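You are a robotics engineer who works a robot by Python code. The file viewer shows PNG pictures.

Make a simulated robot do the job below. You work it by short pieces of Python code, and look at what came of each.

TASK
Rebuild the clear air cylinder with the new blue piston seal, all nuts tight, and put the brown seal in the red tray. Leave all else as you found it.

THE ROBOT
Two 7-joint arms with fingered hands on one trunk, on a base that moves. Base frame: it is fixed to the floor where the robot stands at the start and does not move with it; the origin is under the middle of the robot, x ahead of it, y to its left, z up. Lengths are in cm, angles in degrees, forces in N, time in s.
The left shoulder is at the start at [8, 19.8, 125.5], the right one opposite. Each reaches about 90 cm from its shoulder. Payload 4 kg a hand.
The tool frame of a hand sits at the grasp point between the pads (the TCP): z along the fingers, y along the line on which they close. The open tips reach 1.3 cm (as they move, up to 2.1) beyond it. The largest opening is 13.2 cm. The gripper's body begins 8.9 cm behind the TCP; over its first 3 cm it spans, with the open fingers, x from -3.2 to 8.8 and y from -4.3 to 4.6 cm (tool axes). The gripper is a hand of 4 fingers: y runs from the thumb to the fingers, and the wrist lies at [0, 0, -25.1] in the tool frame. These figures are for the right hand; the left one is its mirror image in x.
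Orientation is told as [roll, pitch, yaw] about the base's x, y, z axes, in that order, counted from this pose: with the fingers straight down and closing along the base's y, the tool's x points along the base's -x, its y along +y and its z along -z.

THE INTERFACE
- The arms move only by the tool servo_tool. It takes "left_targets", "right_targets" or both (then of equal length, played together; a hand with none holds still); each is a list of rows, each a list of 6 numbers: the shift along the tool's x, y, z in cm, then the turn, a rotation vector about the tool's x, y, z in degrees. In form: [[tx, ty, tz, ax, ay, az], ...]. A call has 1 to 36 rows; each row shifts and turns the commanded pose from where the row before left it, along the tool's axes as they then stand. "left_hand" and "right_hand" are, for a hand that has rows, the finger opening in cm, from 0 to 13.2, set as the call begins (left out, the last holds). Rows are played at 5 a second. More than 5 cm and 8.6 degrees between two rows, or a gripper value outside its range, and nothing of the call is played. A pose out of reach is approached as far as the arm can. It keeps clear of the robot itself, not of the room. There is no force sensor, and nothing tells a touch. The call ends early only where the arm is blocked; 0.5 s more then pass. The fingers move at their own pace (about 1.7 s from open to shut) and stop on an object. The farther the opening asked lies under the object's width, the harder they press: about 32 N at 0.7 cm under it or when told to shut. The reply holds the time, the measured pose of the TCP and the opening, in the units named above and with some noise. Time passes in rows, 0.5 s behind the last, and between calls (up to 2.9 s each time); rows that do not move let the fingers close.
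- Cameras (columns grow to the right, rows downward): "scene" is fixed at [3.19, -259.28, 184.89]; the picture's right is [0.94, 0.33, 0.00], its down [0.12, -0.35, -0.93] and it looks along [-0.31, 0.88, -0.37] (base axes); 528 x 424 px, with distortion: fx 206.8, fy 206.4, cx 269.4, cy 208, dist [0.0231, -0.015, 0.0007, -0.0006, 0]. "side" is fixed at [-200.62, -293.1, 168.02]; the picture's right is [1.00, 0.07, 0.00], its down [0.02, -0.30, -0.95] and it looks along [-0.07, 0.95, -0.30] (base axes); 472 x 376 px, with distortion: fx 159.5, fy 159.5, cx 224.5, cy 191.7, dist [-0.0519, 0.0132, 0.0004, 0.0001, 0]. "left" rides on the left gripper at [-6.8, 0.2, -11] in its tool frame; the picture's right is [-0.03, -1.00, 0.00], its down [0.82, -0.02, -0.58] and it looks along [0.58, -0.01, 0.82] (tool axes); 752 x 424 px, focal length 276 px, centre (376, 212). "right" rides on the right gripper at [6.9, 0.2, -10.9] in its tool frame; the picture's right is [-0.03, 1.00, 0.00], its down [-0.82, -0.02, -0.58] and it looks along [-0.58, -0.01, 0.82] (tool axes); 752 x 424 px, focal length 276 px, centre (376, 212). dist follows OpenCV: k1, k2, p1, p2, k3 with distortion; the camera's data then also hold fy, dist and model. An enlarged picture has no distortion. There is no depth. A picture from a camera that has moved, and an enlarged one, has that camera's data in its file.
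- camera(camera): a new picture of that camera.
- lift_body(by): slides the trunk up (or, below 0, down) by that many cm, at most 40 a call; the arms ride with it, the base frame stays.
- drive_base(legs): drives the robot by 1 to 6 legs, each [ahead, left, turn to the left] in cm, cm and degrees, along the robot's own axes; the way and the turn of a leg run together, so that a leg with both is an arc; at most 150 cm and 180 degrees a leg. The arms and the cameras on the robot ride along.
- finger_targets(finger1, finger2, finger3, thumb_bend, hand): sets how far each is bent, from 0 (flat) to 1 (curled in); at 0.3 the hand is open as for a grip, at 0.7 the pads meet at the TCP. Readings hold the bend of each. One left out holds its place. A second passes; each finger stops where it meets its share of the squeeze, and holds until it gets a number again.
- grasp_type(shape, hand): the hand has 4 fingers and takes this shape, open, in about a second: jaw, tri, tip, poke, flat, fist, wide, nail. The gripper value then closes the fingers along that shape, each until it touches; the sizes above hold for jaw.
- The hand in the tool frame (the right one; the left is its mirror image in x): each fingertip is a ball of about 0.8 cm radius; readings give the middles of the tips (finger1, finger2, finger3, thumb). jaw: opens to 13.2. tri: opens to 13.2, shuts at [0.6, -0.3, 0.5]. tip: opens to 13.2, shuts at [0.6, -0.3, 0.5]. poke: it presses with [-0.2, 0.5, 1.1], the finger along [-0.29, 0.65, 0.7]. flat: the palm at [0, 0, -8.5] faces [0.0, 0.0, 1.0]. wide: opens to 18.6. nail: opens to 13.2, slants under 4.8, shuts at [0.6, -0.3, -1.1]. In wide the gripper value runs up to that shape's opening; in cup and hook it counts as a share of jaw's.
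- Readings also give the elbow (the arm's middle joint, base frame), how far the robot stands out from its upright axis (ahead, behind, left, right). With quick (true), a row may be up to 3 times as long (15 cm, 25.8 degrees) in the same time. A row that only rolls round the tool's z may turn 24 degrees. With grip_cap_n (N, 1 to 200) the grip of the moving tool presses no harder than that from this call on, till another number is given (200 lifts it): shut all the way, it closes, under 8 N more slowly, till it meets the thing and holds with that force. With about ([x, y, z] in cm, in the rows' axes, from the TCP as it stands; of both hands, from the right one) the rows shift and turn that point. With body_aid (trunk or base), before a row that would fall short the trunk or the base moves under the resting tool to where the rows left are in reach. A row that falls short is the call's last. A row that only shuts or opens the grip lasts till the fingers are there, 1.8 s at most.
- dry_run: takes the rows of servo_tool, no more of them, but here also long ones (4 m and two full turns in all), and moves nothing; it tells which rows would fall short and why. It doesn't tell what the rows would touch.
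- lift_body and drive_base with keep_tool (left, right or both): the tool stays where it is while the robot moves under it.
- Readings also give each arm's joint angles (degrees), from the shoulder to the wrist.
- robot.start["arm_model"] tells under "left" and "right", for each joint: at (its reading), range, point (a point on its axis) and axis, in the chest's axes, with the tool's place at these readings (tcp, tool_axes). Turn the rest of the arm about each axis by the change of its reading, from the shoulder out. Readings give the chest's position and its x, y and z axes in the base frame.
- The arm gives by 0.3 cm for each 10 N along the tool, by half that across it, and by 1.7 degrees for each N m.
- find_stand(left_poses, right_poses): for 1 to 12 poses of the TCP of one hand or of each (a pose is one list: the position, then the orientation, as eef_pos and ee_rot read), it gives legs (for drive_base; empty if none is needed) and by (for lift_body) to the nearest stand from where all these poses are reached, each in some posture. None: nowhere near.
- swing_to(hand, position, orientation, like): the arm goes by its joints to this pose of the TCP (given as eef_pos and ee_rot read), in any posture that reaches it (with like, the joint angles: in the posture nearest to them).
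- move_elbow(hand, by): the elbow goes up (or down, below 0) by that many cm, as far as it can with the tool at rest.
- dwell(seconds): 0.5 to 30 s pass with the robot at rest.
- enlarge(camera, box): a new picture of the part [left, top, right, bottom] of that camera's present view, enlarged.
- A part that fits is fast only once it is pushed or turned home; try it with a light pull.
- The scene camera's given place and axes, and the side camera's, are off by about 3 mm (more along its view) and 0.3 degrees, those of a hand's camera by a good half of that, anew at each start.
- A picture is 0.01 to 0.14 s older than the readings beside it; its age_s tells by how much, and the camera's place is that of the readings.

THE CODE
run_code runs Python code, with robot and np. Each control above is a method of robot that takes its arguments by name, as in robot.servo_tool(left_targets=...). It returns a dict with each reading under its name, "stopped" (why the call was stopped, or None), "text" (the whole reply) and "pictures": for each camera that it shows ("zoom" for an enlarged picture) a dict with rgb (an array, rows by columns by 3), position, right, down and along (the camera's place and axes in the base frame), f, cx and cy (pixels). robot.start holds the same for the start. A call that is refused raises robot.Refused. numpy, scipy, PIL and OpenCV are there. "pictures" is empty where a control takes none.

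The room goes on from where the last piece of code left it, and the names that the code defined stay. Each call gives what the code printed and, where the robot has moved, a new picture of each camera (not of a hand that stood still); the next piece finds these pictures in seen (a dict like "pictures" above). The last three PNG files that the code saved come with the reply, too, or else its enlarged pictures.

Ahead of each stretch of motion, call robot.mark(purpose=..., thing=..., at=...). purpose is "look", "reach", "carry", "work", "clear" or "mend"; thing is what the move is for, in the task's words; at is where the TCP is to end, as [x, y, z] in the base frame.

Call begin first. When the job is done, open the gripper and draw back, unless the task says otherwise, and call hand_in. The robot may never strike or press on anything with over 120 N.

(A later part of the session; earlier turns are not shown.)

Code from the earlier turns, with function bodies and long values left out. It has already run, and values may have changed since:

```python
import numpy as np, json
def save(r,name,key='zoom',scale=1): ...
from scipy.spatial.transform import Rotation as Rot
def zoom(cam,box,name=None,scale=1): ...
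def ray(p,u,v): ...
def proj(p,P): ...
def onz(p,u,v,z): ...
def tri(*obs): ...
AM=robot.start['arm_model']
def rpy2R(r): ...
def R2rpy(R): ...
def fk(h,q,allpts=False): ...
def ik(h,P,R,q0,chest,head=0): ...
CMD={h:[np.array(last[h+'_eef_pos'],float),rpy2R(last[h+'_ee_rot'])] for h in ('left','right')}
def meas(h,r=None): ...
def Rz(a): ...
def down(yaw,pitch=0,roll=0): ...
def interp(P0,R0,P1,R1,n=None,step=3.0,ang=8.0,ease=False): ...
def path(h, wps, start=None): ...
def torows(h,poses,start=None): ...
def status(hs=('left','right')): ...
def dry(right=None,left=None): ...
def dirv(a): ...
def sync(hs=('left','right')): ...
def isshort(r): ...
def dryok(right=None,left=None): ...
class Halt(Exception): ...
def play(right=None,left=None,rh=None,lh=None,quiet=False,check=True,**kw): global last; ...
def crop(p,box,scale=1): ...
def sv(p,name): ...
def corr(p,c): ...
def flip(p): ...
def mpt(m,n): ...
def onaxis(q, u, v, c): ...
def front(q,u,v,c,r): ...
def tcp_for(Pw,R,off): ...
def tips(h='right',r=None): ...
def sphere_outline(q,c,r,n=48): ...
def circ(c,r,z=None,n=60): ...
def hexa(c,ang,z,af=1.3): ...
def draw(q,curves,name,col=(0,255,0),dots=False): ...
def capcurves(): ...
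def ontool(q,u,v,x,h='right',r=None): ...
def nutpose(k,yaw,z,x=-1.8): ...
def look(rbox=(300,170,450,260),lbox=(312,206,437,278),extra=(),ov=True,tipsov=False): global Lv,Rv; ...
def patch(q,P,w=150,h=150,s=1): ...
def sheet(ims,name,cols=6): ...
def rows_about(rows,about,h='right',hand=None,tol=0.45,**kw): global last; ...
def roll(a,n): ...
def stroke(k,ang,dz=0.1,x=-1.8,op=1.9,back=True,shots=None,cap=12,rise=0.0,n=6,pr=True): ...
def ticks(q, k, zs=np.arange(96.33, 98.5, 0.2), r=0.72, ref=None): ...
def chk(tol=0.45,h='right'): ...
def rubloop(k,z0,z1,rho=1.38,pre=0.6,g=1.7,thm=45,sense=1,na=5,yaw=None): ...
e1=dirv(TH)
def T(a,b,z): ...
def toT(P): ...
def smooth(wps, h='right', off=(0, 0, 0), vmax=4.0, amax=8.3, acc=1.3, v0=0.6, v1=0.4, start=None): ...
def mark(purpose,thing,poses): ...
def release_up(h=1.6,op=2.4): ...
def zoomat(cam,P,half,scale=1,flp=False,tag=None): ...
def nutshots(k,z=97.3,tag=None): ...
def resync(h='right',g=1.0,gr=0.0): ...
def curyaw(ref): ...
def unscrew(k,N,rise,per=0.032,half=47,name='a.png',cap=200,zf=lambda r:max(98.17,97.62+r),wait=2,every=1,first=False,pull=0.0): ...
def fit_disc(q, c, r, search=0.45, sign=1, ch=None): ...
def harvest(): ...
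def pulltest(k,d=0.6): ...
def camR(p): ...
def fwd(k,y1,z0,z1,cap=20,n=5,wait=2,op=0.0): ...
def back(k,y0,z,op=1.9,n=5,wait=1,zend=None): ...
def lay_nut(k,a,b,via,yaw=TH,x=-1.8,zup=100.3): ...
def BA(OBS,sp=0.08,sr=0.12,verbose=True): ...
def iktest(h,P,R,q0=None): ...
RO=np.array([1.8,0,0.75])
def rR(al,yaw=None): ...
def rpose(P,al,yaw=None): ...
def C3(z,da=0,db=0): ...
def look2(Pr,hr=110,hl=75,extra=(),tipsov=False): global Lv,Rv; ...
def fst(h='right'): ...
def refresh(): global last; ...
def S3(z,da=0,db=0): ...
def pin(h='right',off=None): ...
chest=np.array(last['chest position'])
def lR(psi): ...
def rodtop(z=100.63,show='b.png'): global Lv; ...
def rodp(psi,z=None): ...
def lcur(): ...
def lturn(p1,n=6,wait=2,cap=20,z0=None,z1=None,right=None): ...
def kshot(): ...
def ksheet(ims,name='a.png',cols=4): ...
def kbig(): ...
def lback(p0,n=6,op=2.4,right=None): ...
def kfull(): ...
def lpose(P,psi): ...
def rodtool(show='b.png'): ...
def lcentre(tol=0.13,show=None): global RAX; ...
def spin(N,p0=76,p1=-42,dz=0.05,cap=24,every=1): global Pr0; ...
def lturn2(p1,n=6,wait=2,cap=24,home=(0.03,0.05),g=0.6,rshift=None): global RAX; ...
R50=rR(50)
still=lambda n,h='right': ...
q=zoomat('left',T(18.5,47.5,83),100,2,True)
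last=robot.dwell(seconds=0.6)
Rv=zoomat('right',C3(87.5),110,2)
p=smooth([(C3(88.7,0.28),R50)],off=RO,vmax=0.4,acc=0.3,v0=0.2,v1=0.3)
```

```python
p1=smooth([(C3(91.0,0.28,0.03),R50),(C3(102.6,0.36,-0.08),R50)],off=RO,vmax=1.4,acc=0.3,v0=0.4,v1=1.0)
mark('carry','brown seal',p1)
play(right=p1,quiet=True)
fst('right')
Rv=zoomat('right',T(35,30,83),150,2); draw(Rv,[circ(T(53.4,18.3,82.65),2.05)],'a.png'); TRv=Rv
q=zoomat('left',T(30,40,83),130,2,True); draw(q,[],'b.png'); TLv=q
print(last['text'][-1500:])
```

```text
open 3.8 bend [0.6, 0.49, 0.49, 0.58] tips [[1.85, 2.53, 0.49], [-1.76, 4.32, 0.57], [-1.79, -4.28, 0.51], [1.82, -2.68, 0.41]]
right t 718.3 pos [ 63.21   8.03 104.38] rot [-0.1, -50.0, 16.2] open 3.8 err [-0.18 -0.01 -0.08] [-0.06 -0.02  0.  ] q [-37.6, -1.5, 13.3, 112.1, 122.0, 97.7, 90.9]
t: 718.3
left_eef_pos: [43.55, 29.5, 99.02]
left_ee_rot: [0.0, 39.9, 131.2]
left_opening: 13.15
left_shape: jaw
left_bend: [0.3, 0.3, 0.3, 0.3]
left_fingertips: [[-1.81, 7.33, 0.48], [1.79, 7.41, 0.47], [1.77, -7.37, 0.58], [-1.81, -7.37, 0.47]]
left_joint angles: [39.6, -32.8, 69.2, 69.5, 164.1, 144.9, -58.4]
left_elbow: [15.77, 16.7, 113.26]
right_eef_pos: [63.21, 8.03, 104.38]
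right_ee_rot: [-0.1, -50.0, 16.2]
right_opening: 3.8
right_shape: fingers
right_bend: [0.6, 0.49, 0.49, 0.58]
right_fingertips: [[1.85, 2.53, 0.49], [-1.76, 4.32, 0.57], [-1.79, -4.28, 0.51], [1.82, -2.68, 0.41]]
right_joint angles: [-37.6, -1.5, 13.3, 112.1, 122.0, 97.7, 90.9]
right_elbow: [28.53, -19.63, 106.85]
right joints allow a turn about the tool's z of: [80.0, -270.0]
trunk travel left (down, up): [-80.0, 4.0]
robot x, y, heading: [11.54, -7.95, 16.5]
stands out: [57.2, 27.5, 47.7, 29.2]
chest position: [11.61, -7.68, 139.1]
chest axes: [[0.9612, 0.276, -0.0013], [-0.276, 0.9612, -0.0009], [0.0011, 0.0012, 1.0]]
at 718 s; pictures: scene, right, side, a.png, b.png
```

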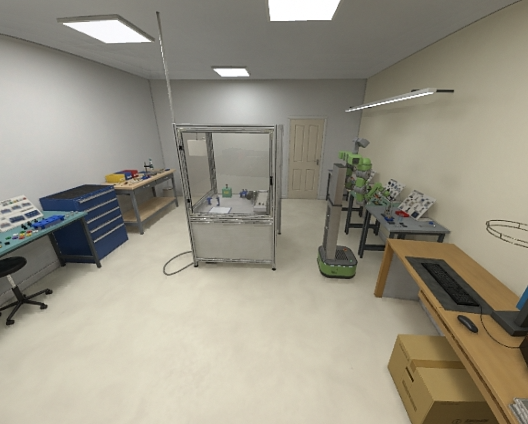

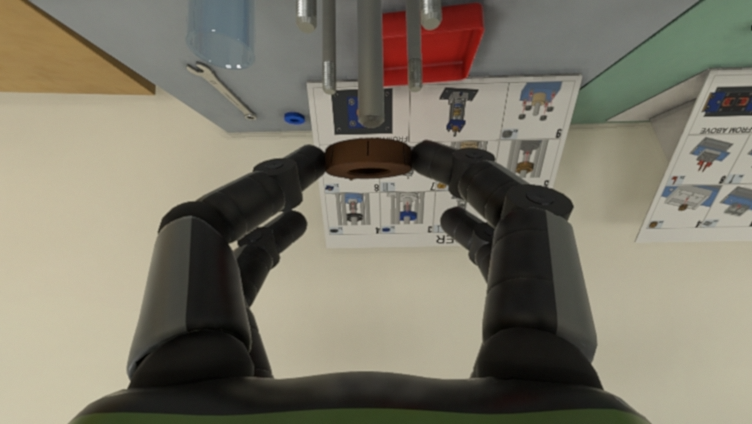

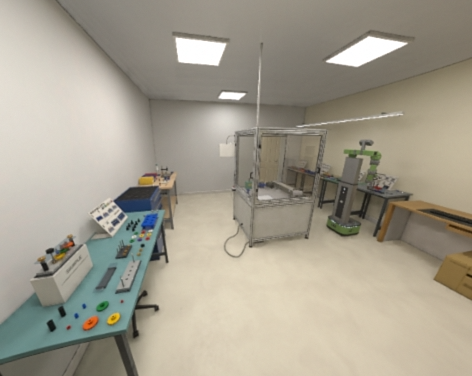

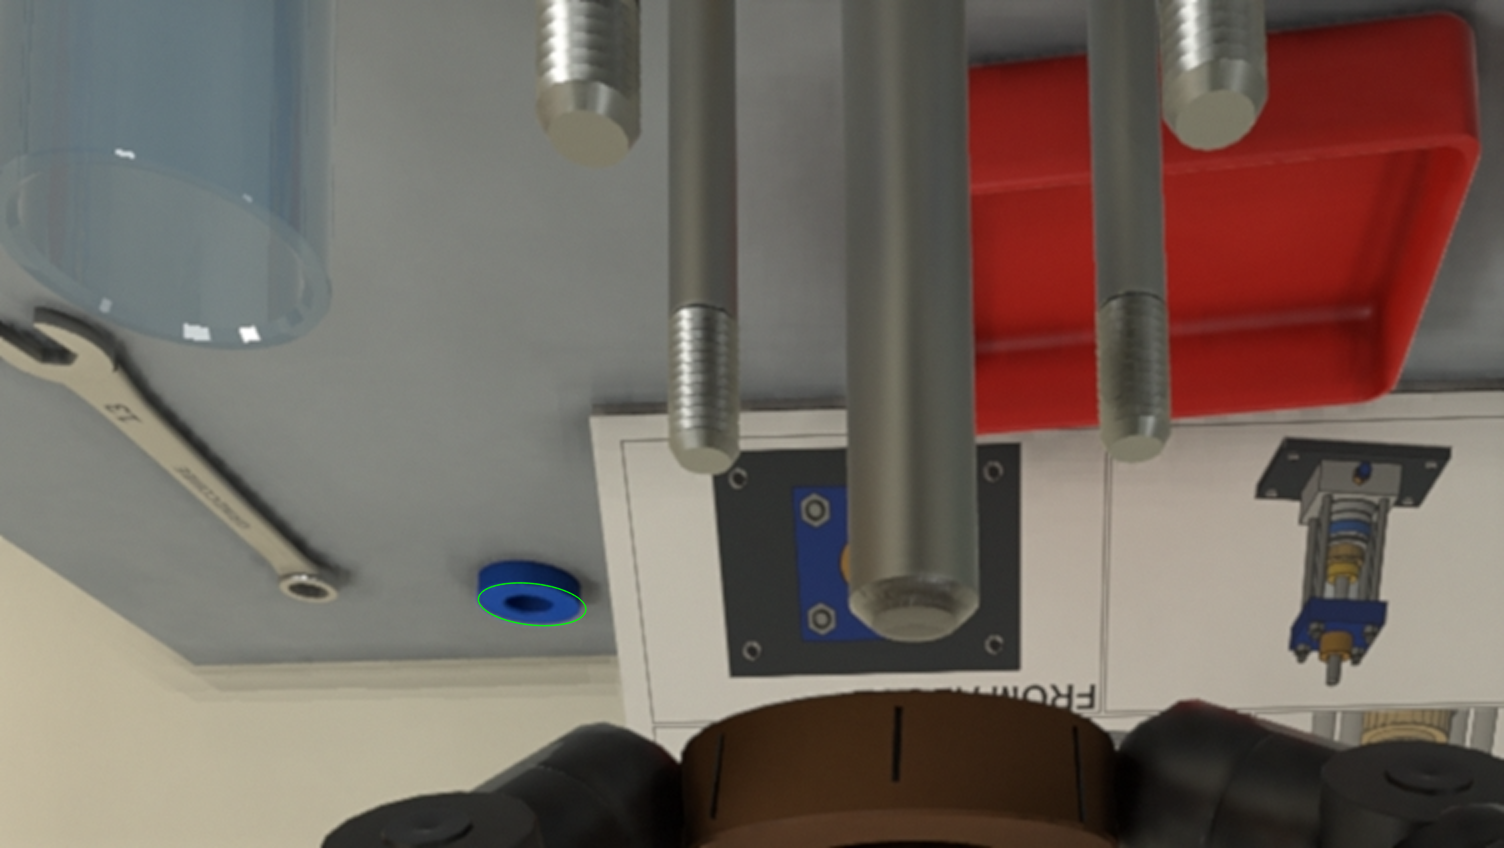

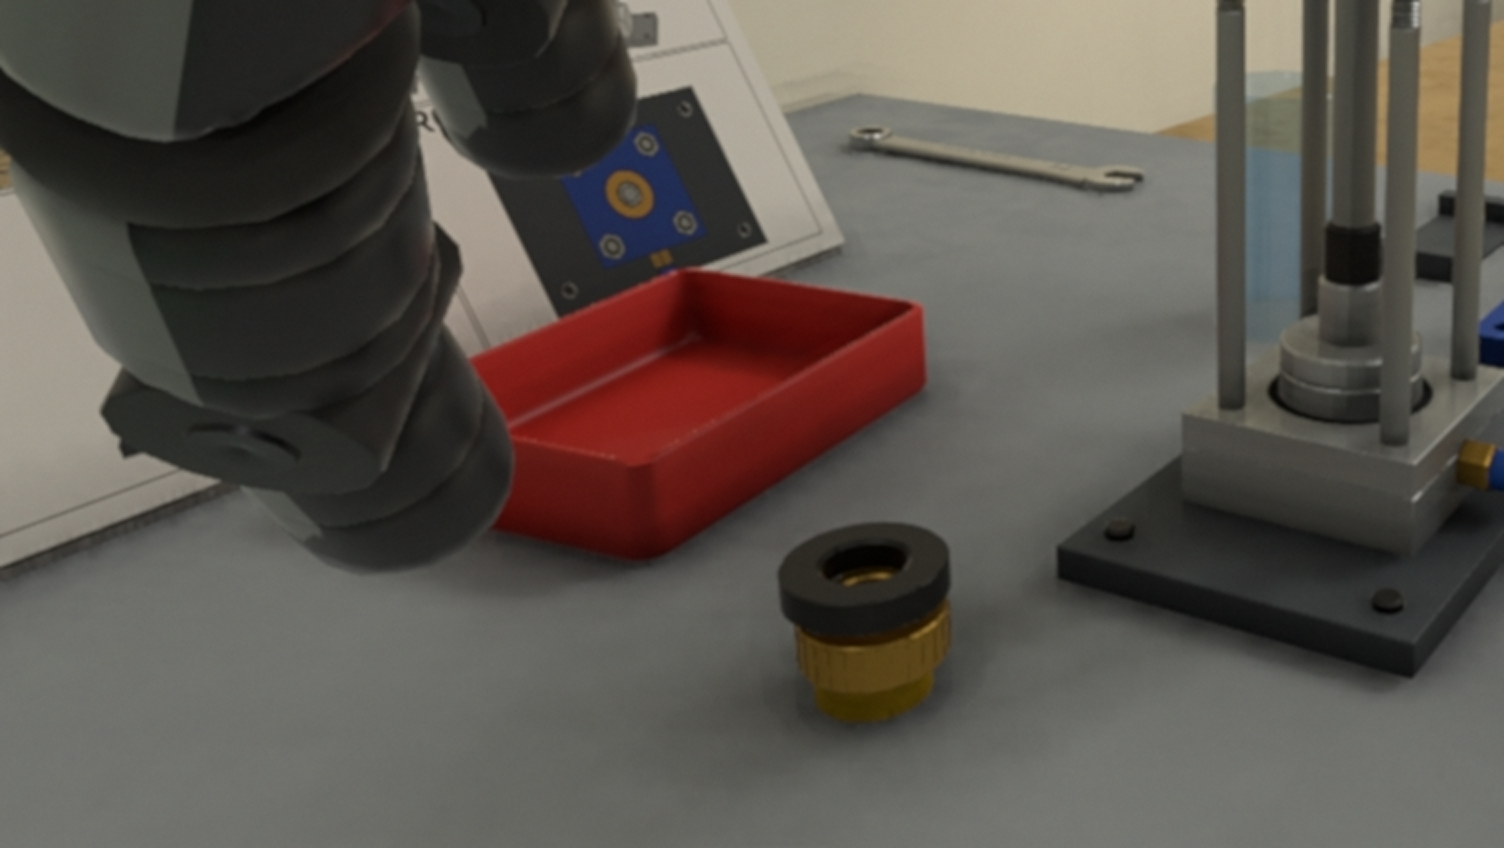

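```python
for nm,q,u,v,z in [('nl bot',TLv,645,558,81.65),('nr bot',TLv,925,385,81.65),('R nl bot',TRv,1460,15,81.65),('plac',TLv,843,245,81.65),('placR',TRv,592,408,81.65),('blue',TRv,529,603,82.65)]:
    print(nm,toT(onz(q,u,v,z)).round(2))
print('nl top',toT(tri((TLv,640,462),(TRv,1473,150))[0] if isinstance(tri((TLv,640,462),(TRv,1473,150)),tuple) else tri((TLv,640,462),(TRv,1473,150))).round(2))
for z in (84.3,):
  for nm,q,u,v in [('nr top',TLv,920,305),('fr top',TLv,688,268),('fl top',TRv,1392,398),('nl top',TRv,1473,150),('nl top',TLv,640,462)]:
    print(nm,toT(onz(q,u,v,z)).round(2))
print(chest)
for j in robot.start['arm_model']['right']['joints'] if 'joints' in robot.start['arm_model']['right'] else robot.start['arm_model']['right'].items(): print(j)
```

```text
nl bot [27.91 45.67 81.65]
nr bot [28.94 33.24 81.65]
R nl bot [27.71 45.91 81.65]
plac [41.71 23.09 81.65]
placR [41.35 23.94 81.65]
blue [53.23 18.22 82.65]
nl top [27.48 45.94 84.71]
nr top [29.29 32.87 84.3 ]
fr top [38.88 33.73 84.3 ]
fl top [37.58 47.38 84.3 ]
nl top [28.18 46.21 84.3 ]
nl top [27.97 45.47 84.3 ]
[ 11.61  -7.64 141.98]
('at', [0.07, -16.94, 94.78, 40.28, 105.78, 163.91, 15.71])
('range', [[-107.0, 107.0], [-66.0, 124.0], [-26.0, 95.0], [2.0, 147.0], [-164.0, 164.0], [-164.0, 164.0], [-172.0, 172.0]])
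('point', [[7.72, -19.75, 10.04], [7.74, -19.75, 0.03], [2.88, -19.74, -16.04], [20.06, -19.76, -16.02], [30.36, -19.77, -14.58], [48.64, -19.79, -4.76], [48.67, -19.79, -11.76]])
('axis', [[0.0021, -0.0001, -1.0], [-0.0012, -1.0, 0.0001], [-0.0012, -1.0, 0.0001], [-0.0012, -1.0, 0.0001], [0.881, -0.001, 0.4731], [0.8352, 0.2344, -0.4975], [0.0032, -0.0001, -1.0]])
('slides', [False, False, False, False, False, False, False])
('tcp', [48.72, -19.8, -29.9])
('tool_axes', [[-1.0, 0.0, -0.0032], [0.0, 1.0, -0.0001], [0.0032, -0.0001, -1.0]])
at 718 s; pictures: none, as the robot has not moved
```

```python
ch0=np.array(last['chest position']); C16=Rot.from_euler('z',16.1,degrees=True).as_matrix()
def armpts(h,q,ch):
    P,R,pts=fk(h,q,True); return (C16@pts.T).T+ch, C16@P+ch, C16@R
def clear_cyl(h,q,ch):
    pts,P,R=armpts(h,q,ch)
    segs=[(pts[3],pts[4]),(pts[4],pts[5]),(pts[5],P-R[:,2]*12)]
    ob=np.array([C3(z) for z in np.arange(85,100.7,1.3)]+[C3(97.75,a,b) for a in(-2.4,2.4) for b in(-2.4,2.4)]+[T(21.3+a,22.5+b,90.8) for a,b in((2.5,0),(-2.5,0),(0,2.5),(0,-2.5))])
    out=[]
    for A,B in segs:
        t=np.clip((ob-A)@(B-A)/((B-A)@(B-A)),0,1); out.append(np.linalg.norm(ob-A-t[:,None]*(B-A),axis=1).min())
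    return np.round(out,1)
q0=np.array(last['right_joint angles'])
print(np.round(toT(ch0),1))
for d in (0,4,8,10,12):
  for cz in (143,139,132,125,118):
    ch=ch0+d*e1; ch[2]=cz
    s=''
    for nm,(P,R) in (('tray15',rpose(T(31.9,40.3,83.7),15)),('tray25',rpose(T(31.9,40.8,83.7),25)),('blue50',rpose(T(53.3,18.25,82.5),50)),('blue46',rpose(T(53.3,18.25,82.5),46))):
        q,e=ik('right',P,R,q0,ch,16.1)
        s+=f' | {nm} e{e:.1f} q4 {q[3]:.0f} q3 {q[2]:.0f} {clear_cyl("right",q,ch)}'
    print(d,cz,s)
```

```text
[-40.5  34.  139.1]
0 143  | tray15 e7.5 q4 19 q3 -12 [22.6 12.7  8.7] | tray25 e5.4 q4 19 q3 -12 [22.1 10.7  7.8] | blue50 e15.0 q4 19 q3 -12 [26.1 17.3 13. ] | blue46 e15.4 q4 19 q3 -12 [26.3 18.  13.3]
0 139  | tray15 e5.9 q4 19 q3 -12 [20.4 12.3  9.6] | tray25 e3.7 q4 19 q3 -12 [19.8 10.5  8.8] | blue50 e13.0 q4 19 q3 -12 [23.9 15.6 12.5] | blue46 e13.4 q4 19 q3 -12 [24.1 16.4 12.9]
0 132  | tray15 e3.6 q4 19 q3 -12 [16.8 11.5 11.3] | tray25 e1.1 q4 19 q3 -12 [16.2 10.  10.7] | blue50 e9.7 q4 19 q3 -12 [20.6 13.6 12. ] | blue46 e10.2 q4 19 q3 -12 [20.9 14.6 12.6]
0 125  | tray15 e1.9 q4 19 q3 -12 [13.7 10.3 12.8] | tray25 e0.0 q4 36 q3 -7 [11.5  7.2 11.7] | blue50 e7.0 q4 19 q3 -12 [18.1 12.4 11.9] | blue46 e7.6 q4 19 q3 -12 [18.4 13.5 12.7]
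0 118  | tray15 e0.9 q4 19 q3 -12 [11.1  8.8 13.8] | tray25 e0.0 q4 45 q3 -3 [ 7.9  4.6 11.7] | blue50 e4.8 q4 19 q3 -12 [16.5 11.3 12.1] | blue46 e5.6 q4 19 q3 -12 [16.8 12.3 13. ]
4 143  | tray15 e4.8 q4 19 q3 -12 [20.5 13.2 10.8] | tray25 e2.7 q4 19 q3 -12 [19.9 11.2  9.8] | blue50 e11.7 q4 19 q3 -12 [24.7 16.3 13.7] | blue46 e12.1 q4 19 q3 -12 [24.9 17.2 14.2]
4 139  | tray15 e3.1 q4 19 q3 -12 [18.3 12.8 12. ] | tray25 e0.9 q4 19 q3 -12 [17.6 11.  11. ] | blue50 e9.6 q4 19 q3 -12 [22.6 15.1 13.3] | blue46 e10.0 q4 19 q3 -12 [22.9 16.  14. ]
4 132  | tray15 e0.8 q4 19 q3 -12 [14.9 11.9 14. ] | tray25 e0.0 q4 44 q3 -6 [12.   7.6 11.7] | blue50 e6.2 q4 19 q3 -12 [19.7 13.5 13.1] | blue46 e6.7 q4 19 q3 -12 [20.  14.6 14. ]
4 125  | tray15 e0.0 q4 37 q3 -6 [ 9.1  7.7 14.7] | tray25 e0.0 q4 55 q3 -1 [ 8.2  4.8 11.7] | blue50 e3.3 q4 19 q3 -12 [17.6 12.7 13.4] | blue46 e4.0 q4 19 q3 -12 [18.  13.8 14.5]
4 118  | tray15 e0.0 q4 45 q3 -2 [ 5.8  4.4 14.7] | tray25 e0.0 q4 60 q3 3 [ 5.3  2.6 11.7] | blue50 e1.2 q4 20 q3 -12 [15.2 11.7 14.3] | blue46 e2.0 q4 20 q3 -12 [15.8 12.8 15.4]
8 143  | tray15 e2.1 q4 19 q3 -12 [18.8 13.8 13. ] | tray25 e0.0 q4 23 q3 -12 [17.4 11.4 11.7] | blue50 e8.5 q4 19 q3 -12 [23.6 15.7 14.4] | blue46 e8.8 q4 19 q3 -12 [23.8 16.6 15.1]
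8 139  | tray15 e0.4 q4 19 q3 -12 [16.7 13.4 14.4] | tray25 e0.0 q4 45 q3 -7 [13.5  8.9 11.7] | blue50 e6.2 q4 19 q3 -12 [21.8 14.6 14.1] | blue46 e6.6 q4 19 q3 -12 [22.1 15.7 15. ]
8 132  | tray15 e0.0 q4 46 q3 -5 [ 9.8  8.3 14.7] | tray25 e0.0 q4 60 q3 -2 [ 9.7  5.9 11.7] | blue50 e2.7 q4 19 q3 -12 [19.3 13.7 14.2] | blue46 e3.2 q4 19 q3 -12 [19.6 14.9 15.4]
8 125  | tray15 e0.0 q4 55 q3 0 [ 6.2  4.9 14.7] | tray25 e0.0 q4 67 q3 3 [ 6.2  3.3 11.7] | blue50 e0.2 q4 30 q3 -12 [15.  12.1 15.1] | blue46 e0.5 q4 21 q3 -12 [17.1 14.2 16.5]
8 118  | tray15 e0.0 q4 59 q3 6 [ 3.2  2.3 14.7] | tray25 e0.0 q4 70 q3 9 [ 3.7  1.1 11.7] | blue50 e0.0 q4 47 q3 -5 [10.2  8.4 15.1] | blue46 e0.0 q4 42 q3 -6 [11.1  9.9 16.9]
10 143  | tray15 e0.8 q4 19 q3 -12 [18.1 14.1 14.1] | tray25 e0.0 q4 41 q3 -9 [15.  10.  11.7] | blue50 e6.9 q4 19 q3 -12 [23.1 15.4 14.6] | blue46 e7.1 q4 19 q3 -12 [23.4 16.4 15.5]
10 139  | tray15 e0.0 q4 38 q3 -8 [13.4 11.3 14.7] | tray25 e0.0 q4 53 q3 -5 [12.6  8.1 11.7] | blue50 e4.5 q4 19 q3 -12 [21.5 14.6 14.4] | blue46 e4.9 q4 19 q3 -12 [21.8 15.8 15.5]
10 132  | tray15 e0.0 q4 54 q3 -2 [ 8.6  7.2 14.7] | tray25 e0.0 q4 65 q3 0 [ 8.7  5.3 11.7] | blue50 e0.9 q4 19 q3 -12 [18.9 13.8 14.8] | blue46 e1.5 q4 19 q3 -12 [19.3 15.1 16.1]
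10 125  | tray15 e0.0 q4 61 q3 3 [ 5.4  4.  14.7] | tray25 e0.0 q4 72 q3 5 [ 5.4  2.7 11.7] | blue50 e0.0 q4 45 q3 -6 [12.5 10.3 15.1] | blue46 e0.0 q4 40 q3 -7 [13.6 11.9 16.9]
10 118  | tray15 e0.0 q4 63 q3 9 [ 2.2  1.8 14.7] | tray25 e0.0 q4 74 q3 11 [ 3.2  0.5 11.7] | blue50 e0.0 q4 56 q3 -2 [ 8.9  7.2 15.1] | blue46 e0.0 q4 52 q3 -3 [ 9.4  8.4 16.9]
12 143  | tray15 e0.0 q4 34 q3 -10 [15.4 12.7 14.7] | tray25 e0.0 q4 50 q3 -7 [14.   9.2 11.7] | blue50 e5.3 q4 19 q3 -12 [22.7 15.2 14.8] | blue46 e5.5 q4 19 q3 -12 [23.1 16.4 15.9]
12 139  | tray15 e0.0 q4 48 q3 -6 [11.9 10.  14.7] | tray25 e0.0 q4 60 q3 -4 [11.9  7.5 11.7] | blue50 e2.9 q4 19 q3 -12 [21.  14.6 14.7] | blue46 e3.3 q4 19 q3 -12 [21.5 15.9 16. ]
12 132  | tray15 e0.0 q4 61 q3 -0 [ 7.7  6.4 14.7] | tray25 e0.0 q4 70 q3 2 [ 8.   4.7 11.7] | blue50 e0.1 q4 36 q3 -10 [16.1 12.7 15.1] | blue46 e0.2 q4 30 q3 -12 [17.6 14.6 16.8]
12 125  | tray15 e0.0 q4 67 q3 6 [ 4.5  3.4 14.7] | tray25 e0.0 q4 76 q3 7 [ 4.7  2.2 11.7] | blue50 e0.0 q4 55 q3 -4 [11.2  9.2 15.1] | blue46 e0.0 q4 51 q3 -5 [11.8 10.4 16.9]
12 118  | tray15 e0.0 q4 67 q3 13 [ 1.6  1.6 14.7] | tray25 e0.0 q4 77 q3 14 [ 2.9  0.1 11.7] | blue50 e0.0 q4 64 q3 0 [ 8.   6.3 15.1] | blue46 e0.0 q4 60 q3 -0 [ 8.2  7.2 16.9]
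at 718 s; pictures: none, as the robot has not moved
```

```python
ql=np.array(last['left_joint angles']); PL,RL=CMD['left']
for d,cz in ((0,139),(5,139),(11,139),(11,133),(11,127)):
    ch=ch0+d*e1; ch[2]=cz
    ql,e=ik('left',PL,RL,ql,ch,16.1); pts,_,_=armpts('left',ql,ch)
    print(d,cz,ql.round(0),round(e,2),'elbow',toT(pts[3]).round(0),'wrist',toT(pts[5]).round(0))
print(AM['left']['range'])
print(toT(onz(TRv,1504,388,81.65)).round(1))
q=robot.camera(camera='right')['pictures']['right']
z=zoom('right',[560,20,752,260],'a.png',2)
zoom('scene',[356,160,426,230],'c.png',2)
zoom('side',[340,150,410,220],'b.png',2)
```

```text
0 139 [ 39. -32.  68.  70. 164. 145. -58.] 0.0 elbow [-30.  56. 113.] wrist [ -6.  75. 118.]
5 139 [ 45. -44.  74.  74. 159. 151. -69.] 0.0 elbow [-28.  54. 114.] wrist [ -6.  75. 118.]
11 139 [ 54. -60.  85.  74. 151. 156. -84.] 0.0 elbow [-24.  50. 117.] wrist [ -6.  75. 118.]
11 133 [ 53. -66.  95.  76. 146. 164. -86.] 1.32 elbow [-24.  51. 113.] wrist [ -6.  75. 118.]
11 127 [ 49. -66.  95.  84. 149. 164. -77.] 4.79 elbow [-24.  51. 107.] wrist [ -5.  73. 116.]
[[-107.0, 107.0], [-66.0, 124.0], [-26.0, 95.0], [2.0, 147.0], [-164.0, 164.0], [-164.0, 164.0], [-172.0, 172.0]]
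[41.8 52.3 81.6]
at 718 s; pictures: a.png, c.png, b.png
```

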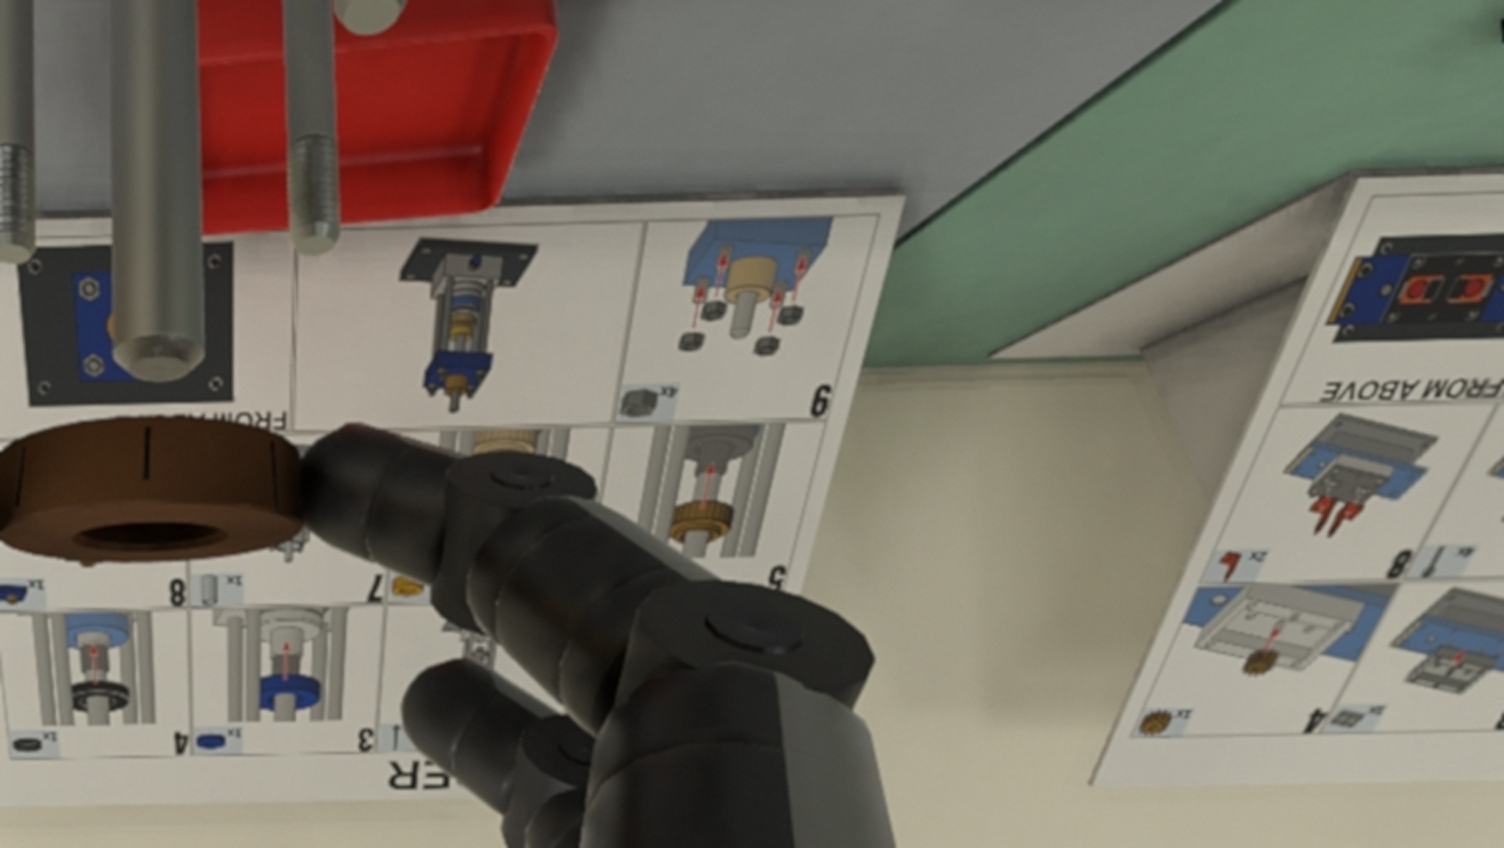

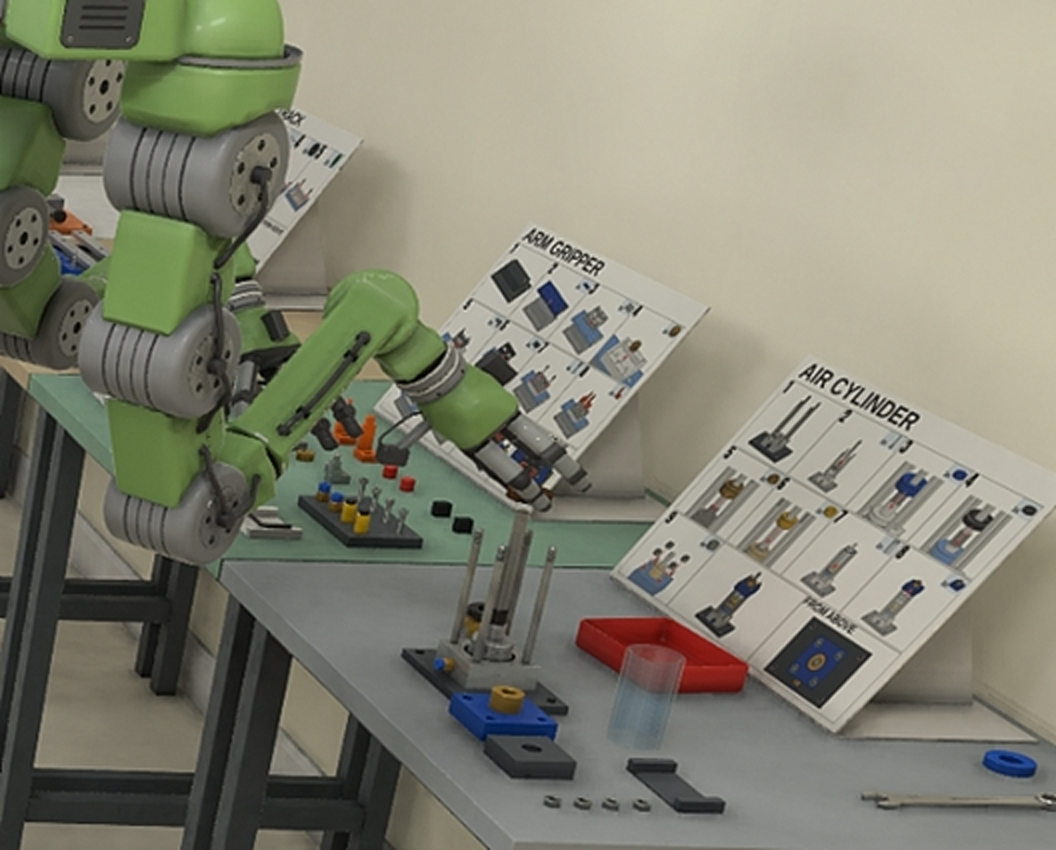

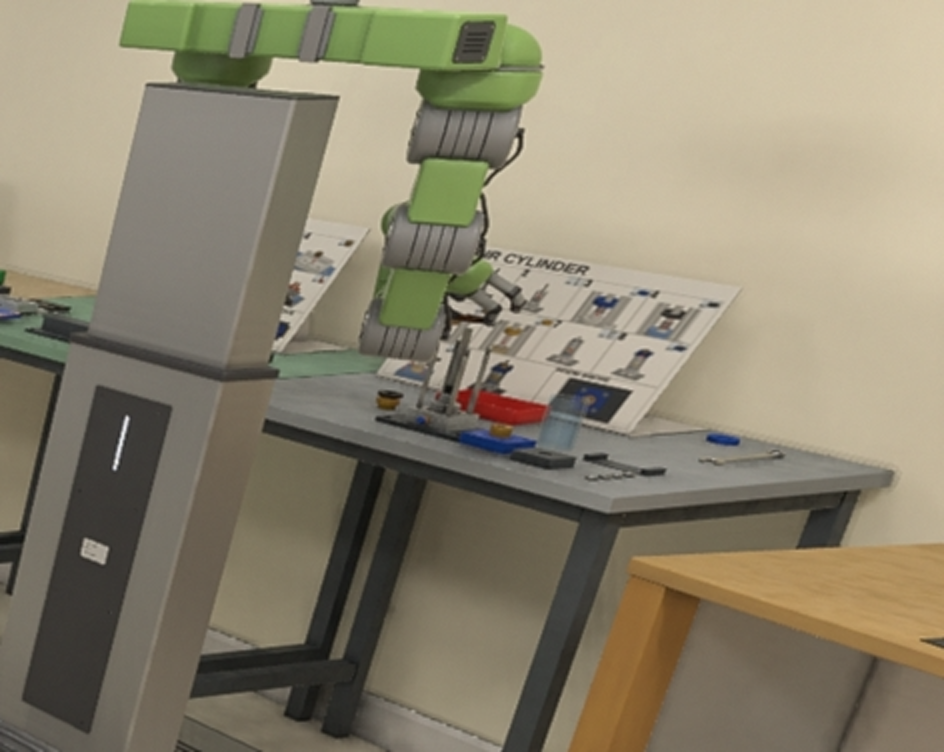

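```python
ql=np.array(last['left_joint angles'])
for d,cz in ((0,133),(0,127)):
    ch=ch0+d*e1; ch[2]=cz
    ql,e=ik('left',PL,RL,ql,ch,16.1); print(d,cz,ql.round(0),round(e,2))
p=smooth([(C3(104.6,1.6,1.0),rR(43)),(T(19.5,39.8,103.0),rR(22))],off=RO,vmax=3.0,acc=1.0,v0=1.0,v1=0.6)
# clearance of the hand body to the rod top along the way
def body_clear(P,R,obs):
    x=(obs-P)@R
    lo=np.array([-3.5,-5.0,-28]); hi=np.array([8.8,5.0,-8.9])
    d=np.linalg.norm(np.maximum(0,np.maximum(lo-x,x-hi)),axis=1).min()
    lo=np.array([-3.0,-5.8,-9]); hi=np.array([3.0,5.8,1.5])
    return round(d,1),round(np.linalg.norm(np.maximum(0,np.maximum(lo-x,x-hi)),axis=1).min(),1)
OBS=np.array([C3(z) for z in np.arange(86.3,100.7,1.3)]+[C3(z,a,b) for a in(-2.4,2.4) for b in(-2.4,2.4) for z in (90,93,95.5,97.75)]+[T(21.3+a,22.5+b,90.8) for a,b in((2.5,0),(-2.5,0),(0,2.5),(0,-2.5))])
print([body_clear(P,R,OBS) for P,R in p])
P,R=p[-1]; print([body_clear(P+d*e1,R,OBS) for d in (3,6,9,11)])
print([body_clear(*rpose(T(31.9,40.3,z),15),OBS) for z in (95,90,86,83.7)])
```

```text
0 133 [ 39. -36.  81.  67. 157. 156. -63.] 0.0
0 127 [ 39. -40.  95.  61. 151. 164. -66.] 0.62
[(np.float64(11.2), np.float64(2.0)), (np.float64(11.3), np.float64(3.2)), (np.float64(10.8), np.float64(4.1)), (np.float64(10.2), np.float64(5.0)), (np.float64(9.7), np.float64(5.4)), (np.float64(9.3), np.float64(5.4))]
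[(np.float64(8.7), np.float64(7.7)), (np.float64(9.1), np.float64(10.4)), (np.float64(10.4), np.float64(13.2)), (np.float64(11.6), np.float64(15.0))]
[(np.float64(8.9), np.float64(13.9)), (np.float64(7.2), np.float64(13.0)), (np.float64(6.2), np.float64(12.3)), (np.float64(5.6), np.float64(11.9))]
at 718 s; pictures: none, as the robot has not moved
```

```python
robot.mark(purpose='carry',thing='brown seal',at=[round(float(v),2) for v in rpose(T(31.9,40.3,83.7),15)[0]])
play(right=p,quiet=True)
B0=list(last['robot x, y, heading']); ch_b=np.array(last['chest position'])
pre={h:(meas(h),[x.copy() for x in CMD[h]]) for h in ('left','right')}
last=robot.drive_base(legs=[[12,0,0]])
print(last['stopped'],last['robot x, y, heading'],toT(np.array(last['chest position'])).round(1),last['chest axes'])
for h in pre: print(h,toT(meas(h)[0]).round(2),toT(pre[h][0][0]).round(2))
sync()
status()
print(toT(pin()))
Rv=zoomat('right',T(32.8,39.9,83),130,2); draw(Rv,[np.array([T(27.6,45.9,84.7),T(28.8,33.2,84.7),T(38,34,84.7),T(36.9,46.9,84.7),T(27.6,45.9,84.7)])],'a.png')
```

```text
None [22.81, -4.57, 16.1] [-28.3  34.  138.8] [[0.9612, 0.2759, -0.0038], [-0.2759, 0.9612, -0.0012], [0.0033, 0.0022, 1.0]]
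left [12.78 60.57 98.98] [ 0.63 60.77 99.02]
right [ 32.91  39.95 104.13] [ 20.76  39.8  104.18]
left t 722.0 pos [55.27 32.72 98.98] rot [0.1, 39.9, 131.2] open 13.15 err [0. 0. 0.] [0. 0. 0.] q [39.7, -33.2, 69.8, 69.7, 163.7, 145.6, -58.7]
right t 722.0 pos [ 80.38  18.58 104.13] rot [0.1, -22.0, 16.4] open 3.8 err [0. 0. 0.] [0. 0. 0.] q [-30.6, 31.2, 12.7, 77.6, 123.5, 127.4, 70.7]
[ 31.53  39.95 102.76]
at 722 s; pictures: scene, right, left, side, a.png
```

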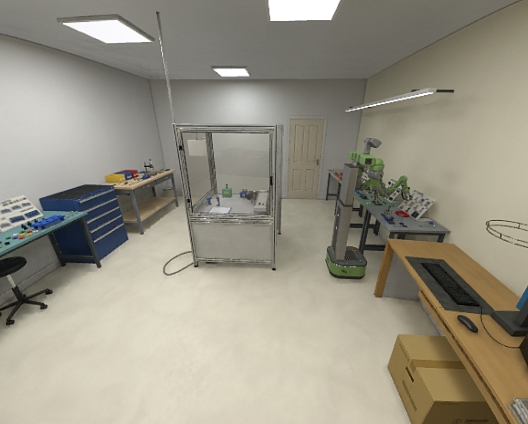

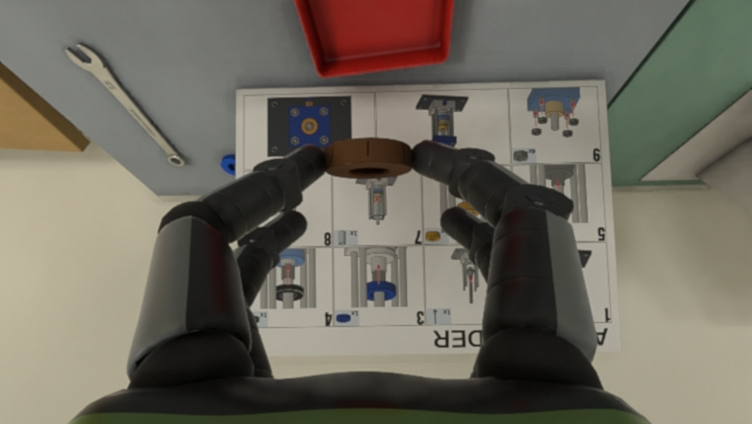

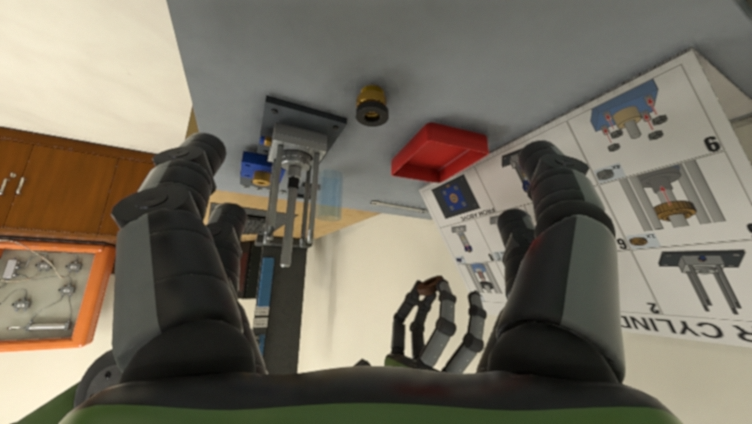

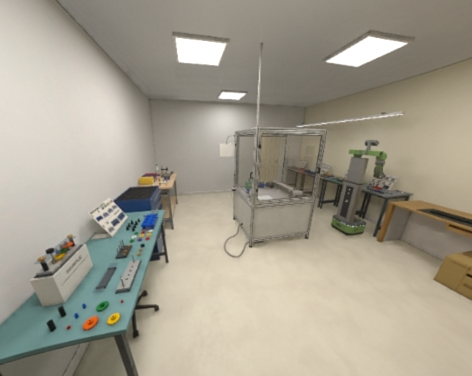

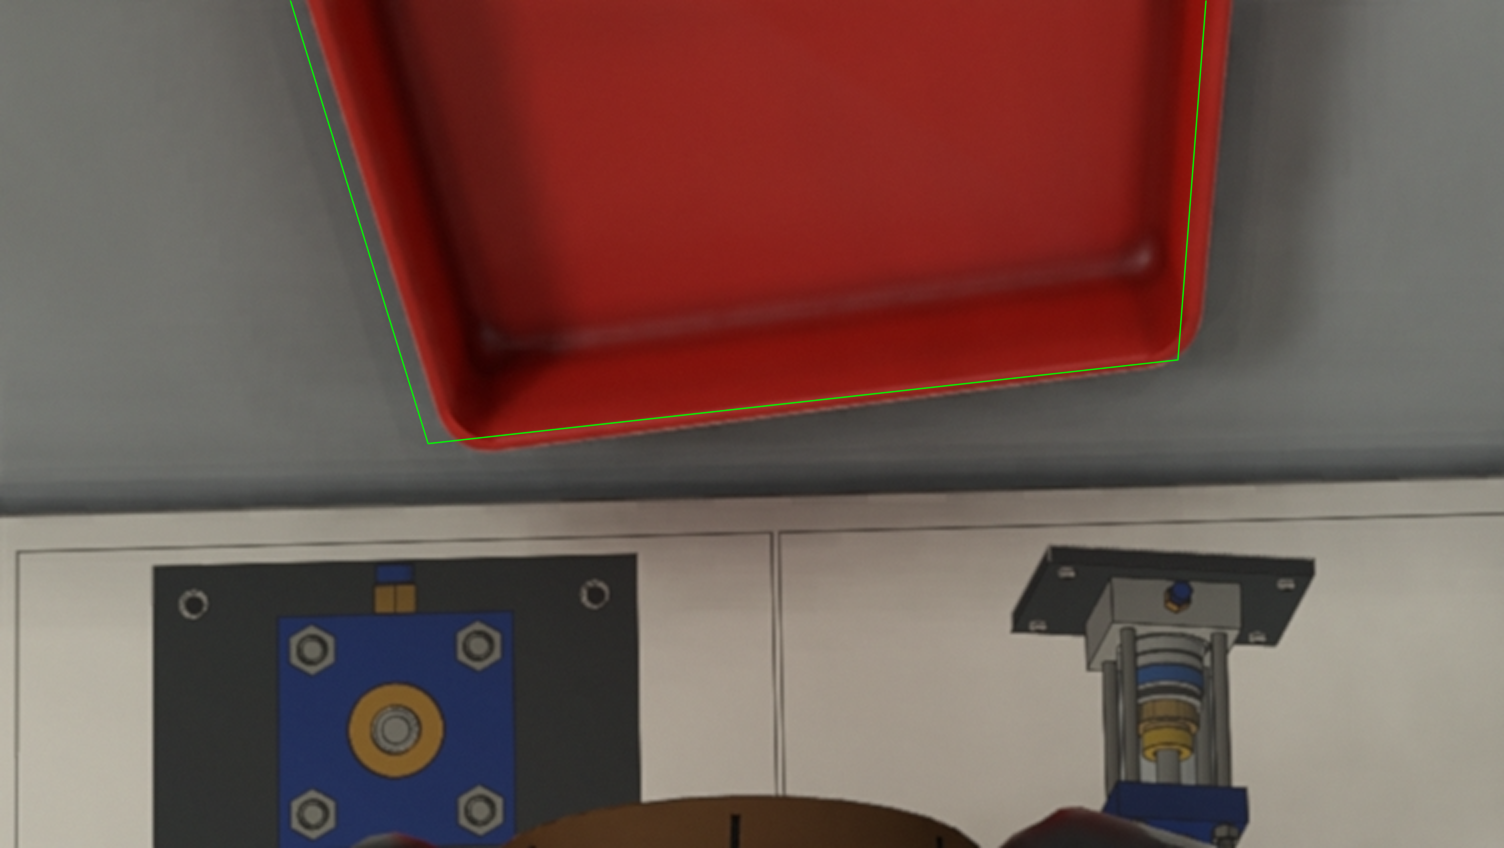

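```python
p=smooth([(T(31.9,40.4,92),rR(19)),(T(32.0,40.4,83.85),rR(19))],off=RO,vmax=2.6,acc=0.7,v0=0.8,v1=0.3)
mark('carry','brown seal',p)
play(right=p)
print(last['right_elbow'],last['chest position'])
look2(pin(),150,90)
```

```text
right t 724.7 pos [80.63 19.07 85.25] rot [0.0, -19.0, 16.2] open 3.8 err [-0.15 -0.09  0.1 ] [ 0.   -0.    0.08] q [-30.1, 37.4, -4.7, 56.4, 145.1, 86.3, 96.3]
[51.34, -5.38, 113.25] [23.1, -4.42, 138.74]
at 725 s; pictures: scene, right, side, a.png, b.png
```

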